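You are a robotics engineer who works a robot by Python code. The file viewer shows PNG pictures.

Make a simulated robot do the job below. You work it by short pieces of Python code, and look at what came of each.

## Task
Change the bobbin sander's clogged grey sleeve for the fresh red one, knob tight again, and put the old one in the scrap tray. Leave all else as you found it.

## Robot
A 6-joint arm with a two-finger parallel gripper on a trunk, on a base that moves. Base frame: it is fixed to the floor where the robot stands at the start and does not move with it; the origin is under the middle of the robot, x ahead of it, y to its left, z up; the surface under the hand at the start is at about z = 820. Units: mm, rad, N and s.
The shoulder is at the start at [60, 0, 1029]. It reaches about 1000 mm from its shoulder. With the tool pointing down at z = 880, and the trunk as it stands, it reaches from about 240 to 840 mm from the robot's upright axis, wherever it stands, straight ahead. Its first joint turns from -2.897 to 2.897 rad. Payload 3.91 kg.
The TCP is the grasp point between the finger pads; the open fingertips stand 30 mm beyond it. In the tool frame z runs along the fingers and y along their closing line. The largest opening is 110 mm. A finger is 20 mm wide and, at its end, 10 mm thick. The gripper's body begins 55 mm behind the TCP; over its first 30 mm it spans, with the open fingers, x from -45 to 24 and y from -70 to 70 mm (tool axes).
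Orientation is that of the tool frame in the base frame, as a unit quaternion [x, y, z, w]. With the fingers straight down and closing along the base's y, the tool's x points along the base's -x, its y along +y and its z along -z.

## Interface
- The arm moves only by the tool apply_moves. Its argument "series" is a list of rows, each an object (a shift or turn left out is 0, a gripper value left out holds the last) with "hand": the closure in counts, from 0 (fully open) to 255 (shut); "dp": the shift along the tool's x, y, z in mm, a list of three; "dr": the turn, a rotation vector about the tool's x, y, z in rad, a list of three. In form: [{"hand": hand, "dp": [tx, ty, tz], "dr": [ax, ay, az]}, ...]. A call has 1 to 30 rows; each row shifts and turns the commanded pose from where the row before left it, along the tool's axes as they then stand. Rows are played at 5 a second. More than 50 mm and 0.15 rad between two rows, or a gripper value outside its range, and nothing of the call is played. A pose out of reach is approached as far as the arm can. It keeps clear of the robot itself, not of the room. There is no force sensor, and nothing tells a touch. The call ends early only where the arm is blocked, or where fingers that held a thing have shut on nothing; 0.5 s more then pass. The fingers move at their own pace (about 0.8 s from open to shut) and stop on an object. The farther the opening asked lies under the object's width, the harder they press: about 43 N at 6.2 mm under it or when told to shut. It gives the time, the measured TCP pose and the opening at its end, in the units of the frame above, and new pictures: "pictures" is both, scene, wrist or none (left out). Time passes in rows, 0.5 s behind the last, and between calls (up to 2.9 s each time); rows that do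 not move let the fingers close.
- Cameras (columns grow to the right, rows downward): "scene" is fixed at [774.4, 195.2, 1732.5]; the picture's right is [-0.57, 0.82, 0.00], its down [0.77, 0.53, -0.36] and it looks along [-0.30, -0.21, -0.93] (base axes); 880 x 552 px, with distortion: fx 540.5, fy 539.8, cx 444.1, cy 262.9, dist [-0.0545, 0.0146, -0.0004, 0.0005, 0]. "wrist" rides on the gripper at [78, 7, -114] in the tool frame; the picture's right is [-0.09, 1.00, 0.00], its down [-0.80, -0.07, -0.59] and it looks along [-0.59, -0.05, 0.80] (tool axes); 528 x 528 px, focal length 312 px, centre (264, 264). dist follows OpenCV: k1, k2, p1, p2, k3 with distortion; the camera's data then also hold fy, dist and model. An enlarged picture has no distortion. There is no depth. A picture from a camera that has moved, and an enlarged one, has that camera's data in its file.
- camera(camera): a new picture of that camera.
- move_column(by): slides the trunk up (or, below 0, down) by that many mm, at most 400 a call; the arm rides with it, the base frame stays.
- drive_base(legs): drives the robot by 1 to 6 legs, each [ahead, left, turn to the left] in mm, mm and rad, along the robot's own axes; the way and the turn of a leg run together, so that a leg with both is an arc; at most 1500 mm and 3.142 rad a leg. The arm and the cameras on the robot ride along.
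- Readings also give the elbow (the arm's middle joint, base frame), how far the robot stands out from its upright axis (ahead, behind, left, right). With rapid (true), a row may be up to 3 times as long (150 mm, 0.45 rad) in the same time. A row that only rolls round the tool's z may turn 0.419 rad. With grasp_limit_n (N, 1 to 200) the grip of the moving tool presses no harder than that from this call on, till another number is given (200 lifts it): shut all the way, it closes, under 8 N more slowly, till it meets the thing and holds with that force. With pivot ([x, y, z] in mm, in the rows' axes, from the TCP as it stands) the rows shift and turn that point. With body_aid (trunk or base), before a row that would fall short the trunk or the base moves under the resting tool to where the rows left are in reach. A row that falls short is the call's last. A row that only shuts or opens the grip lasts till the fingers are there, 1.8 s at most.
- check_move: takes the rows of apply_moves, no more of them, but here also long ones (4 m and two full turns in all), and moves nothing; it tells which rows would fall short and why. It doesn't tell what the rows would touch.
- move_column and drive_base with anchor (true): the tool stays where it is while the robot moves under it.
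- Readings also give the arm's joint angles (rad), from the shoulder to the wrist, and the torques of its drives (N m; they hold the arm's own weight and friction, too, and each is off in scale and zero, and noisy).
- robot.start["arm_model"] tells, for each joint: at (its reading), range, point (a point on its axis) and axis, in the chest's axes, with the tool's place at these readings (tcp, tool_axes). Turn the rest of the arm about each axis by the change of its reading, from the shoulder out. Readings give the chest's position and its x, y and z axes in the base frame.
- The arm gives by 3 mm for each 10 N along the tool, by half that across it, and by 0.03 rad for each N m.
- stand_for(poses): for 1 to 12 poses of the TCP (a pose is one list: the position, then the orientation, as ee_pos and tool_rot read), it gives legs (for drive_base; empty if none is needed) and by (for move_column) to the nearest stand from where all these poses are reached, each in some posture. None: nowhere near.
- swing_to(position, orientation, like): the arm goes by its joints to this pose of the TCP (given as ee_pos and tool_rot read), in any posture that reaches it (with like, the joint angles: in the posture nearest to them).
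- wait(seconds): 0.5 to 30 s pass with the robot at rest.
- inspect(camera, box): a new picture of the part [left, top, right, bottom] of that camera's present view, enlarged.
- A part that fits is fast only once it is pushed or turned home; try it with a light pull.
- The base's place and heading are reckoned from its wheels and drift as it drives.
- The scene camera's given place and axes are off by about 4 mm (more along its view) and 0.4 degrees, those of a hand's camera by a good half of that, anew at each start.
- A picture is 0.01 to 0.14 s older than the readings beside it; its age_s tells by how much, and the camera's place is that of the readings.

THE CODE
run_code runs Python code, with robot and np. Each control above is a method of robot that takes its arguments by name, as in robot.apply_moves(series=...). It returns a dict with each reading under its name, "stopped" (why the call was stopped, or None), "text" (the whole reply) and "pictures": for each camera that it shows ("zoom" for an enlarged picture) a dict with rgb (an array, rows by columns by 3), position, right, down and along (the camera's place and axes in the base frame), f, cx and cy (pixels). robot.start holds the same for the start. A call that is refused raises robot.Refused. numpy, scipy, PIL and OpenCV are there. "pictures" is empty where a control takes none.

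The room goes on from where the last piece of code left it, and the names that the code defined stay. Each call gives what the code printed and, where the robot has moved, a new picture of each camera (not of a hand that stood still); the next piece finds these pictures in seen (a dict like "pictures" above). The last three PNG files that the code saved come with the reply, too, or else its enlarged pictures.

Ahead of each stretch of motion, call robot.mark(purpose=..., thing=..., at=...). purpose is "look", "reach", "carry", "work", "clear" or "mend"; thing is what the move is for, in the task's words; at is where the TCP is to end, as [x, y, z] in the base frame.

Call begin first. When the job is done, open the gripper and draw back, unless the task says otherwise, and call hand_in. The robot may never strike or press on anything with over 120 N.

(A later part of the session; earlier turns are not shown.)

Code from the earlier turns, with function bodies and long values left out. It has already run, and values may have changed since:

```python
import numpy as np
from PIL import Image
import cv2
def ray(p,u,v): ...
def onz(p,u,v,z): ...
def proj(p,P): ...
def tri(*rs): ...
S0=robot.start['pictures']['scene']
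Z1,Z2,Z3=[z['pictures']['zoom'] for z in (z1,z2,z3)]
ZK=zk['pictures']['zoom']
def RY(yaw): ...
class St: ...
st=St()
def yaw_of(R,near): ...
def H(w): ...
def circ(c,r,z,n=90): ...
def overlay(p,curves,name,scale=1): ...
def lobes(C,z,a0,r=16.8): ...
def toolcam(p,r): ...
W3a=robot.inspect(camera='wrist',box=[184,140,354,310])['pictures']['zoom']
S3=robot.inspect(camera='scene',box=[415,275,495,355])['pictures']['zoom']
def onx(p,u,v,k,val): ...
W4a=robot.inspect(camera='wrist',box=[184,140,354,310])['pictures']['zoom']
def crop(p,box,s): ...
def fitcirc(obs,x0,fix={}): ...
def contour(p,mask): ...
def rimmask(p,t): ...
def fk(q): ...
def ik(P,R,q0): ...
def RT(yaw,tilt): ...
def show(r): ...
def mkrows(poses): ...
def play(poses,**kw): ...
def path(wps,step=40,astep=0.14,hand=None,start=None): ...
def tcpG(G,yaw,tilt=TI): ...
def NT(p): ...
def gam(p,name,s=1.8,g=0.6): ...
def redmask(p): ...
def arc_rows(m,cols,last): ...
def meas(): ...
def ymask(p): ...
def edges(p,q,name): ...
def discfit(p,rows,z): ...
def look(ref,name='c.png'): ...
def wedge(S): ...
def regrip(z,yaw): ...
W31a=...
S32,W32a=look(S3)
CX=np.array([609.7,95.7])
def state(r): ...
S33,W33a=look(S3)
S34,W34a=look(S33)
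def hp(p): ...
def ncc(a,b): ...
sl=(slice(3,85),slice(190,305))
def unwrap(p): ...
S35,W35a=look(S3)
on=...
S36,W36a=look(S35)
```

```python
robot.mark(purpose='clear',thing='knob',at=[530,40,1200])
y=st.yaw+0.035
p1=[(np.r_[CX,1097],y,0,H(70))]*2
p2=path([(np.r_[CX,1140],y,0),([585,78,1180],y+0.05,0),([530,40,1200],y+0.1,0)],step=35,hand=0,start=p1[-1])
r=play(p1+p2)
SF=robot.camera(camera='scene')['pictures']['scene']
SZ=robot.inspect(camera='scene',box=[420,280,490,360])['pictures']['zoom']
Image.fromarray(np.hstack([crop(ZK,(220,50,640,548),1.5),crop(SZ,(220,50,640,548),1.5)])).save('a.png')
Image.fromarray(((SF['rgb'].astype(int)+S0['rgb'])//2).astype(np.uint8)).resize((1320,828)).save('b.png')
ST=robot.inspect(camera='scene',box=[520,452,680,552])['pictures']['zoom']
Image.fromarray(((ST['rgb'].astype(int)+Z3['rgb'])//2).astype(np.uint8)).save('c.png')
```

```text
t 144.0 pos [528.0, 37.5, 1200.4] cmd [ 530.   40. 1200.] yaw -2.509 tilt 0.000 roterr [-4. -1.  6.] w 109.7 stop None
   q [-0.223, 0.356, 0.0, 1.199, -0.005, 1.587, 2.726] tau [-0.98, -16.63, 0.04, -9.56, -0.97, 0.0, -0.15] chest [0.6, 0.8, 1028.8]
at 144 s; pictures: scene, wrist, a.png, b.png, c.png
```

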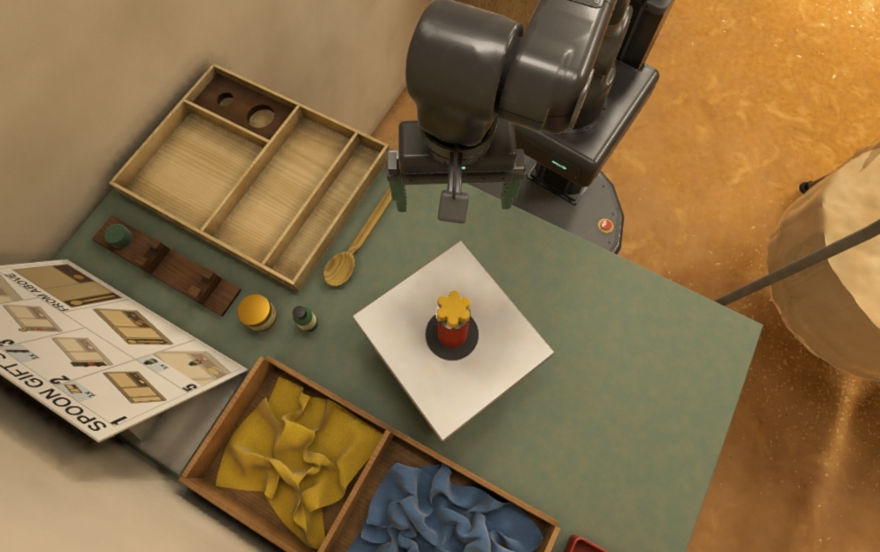

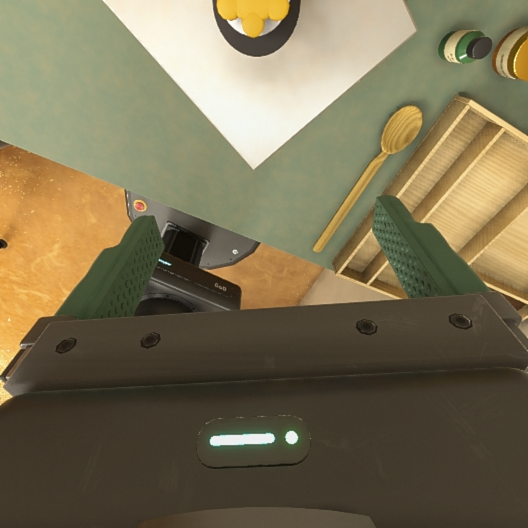

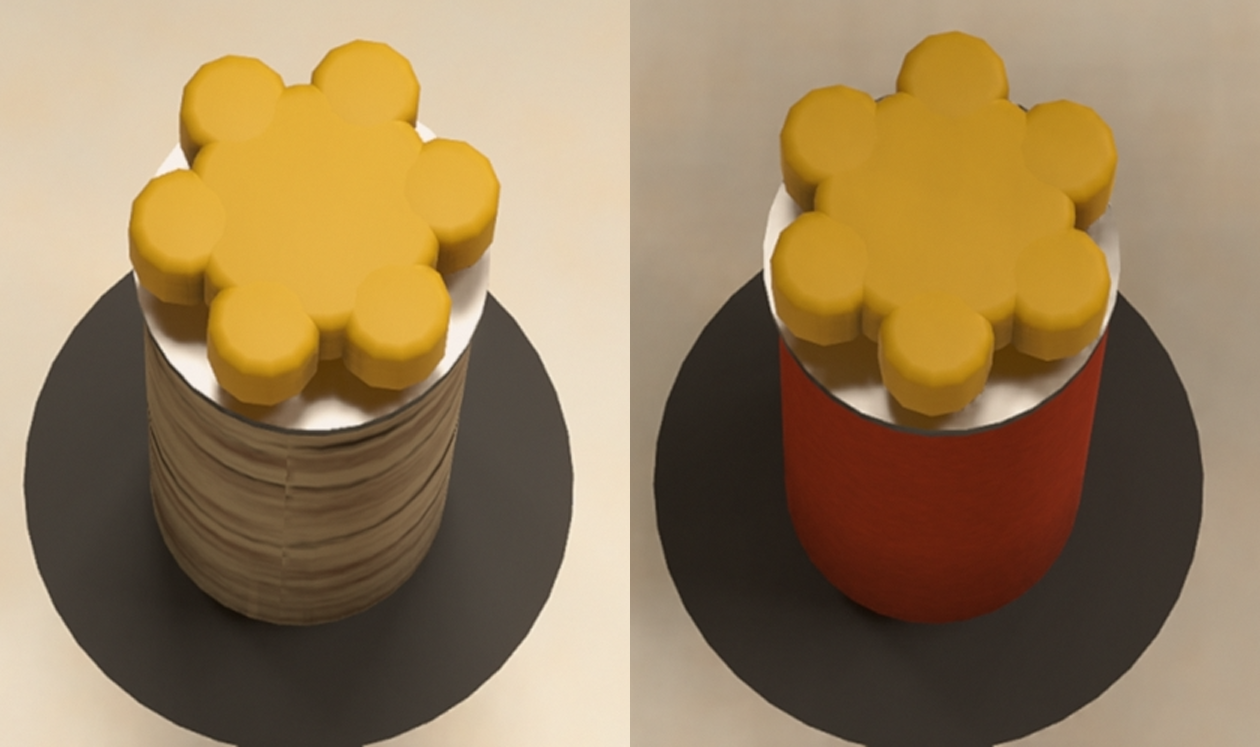

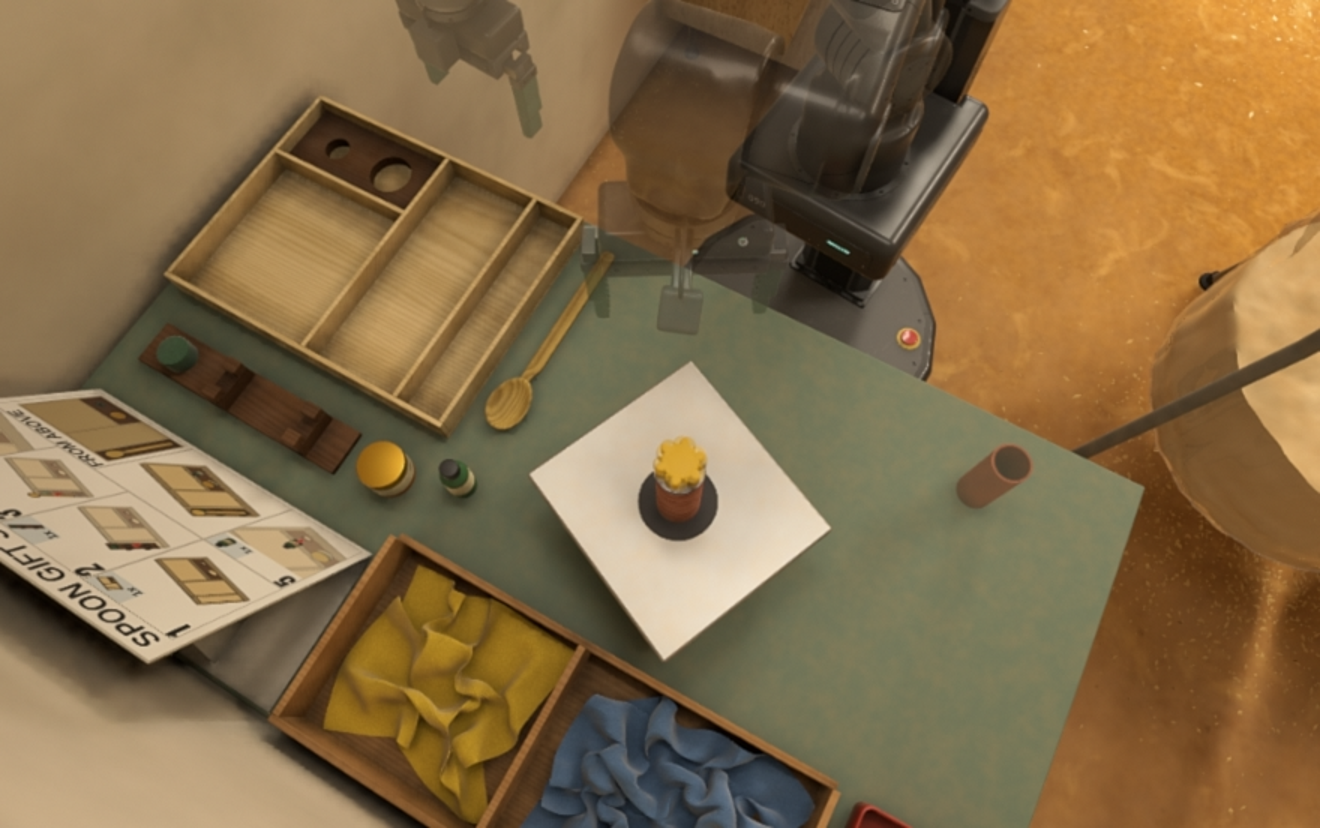

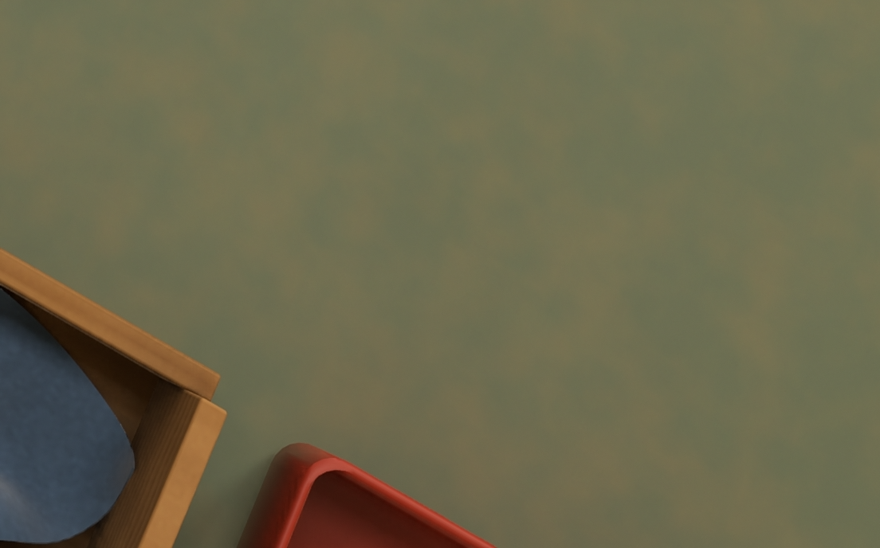

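Request:
hand_in()

```text
Handed in.
```

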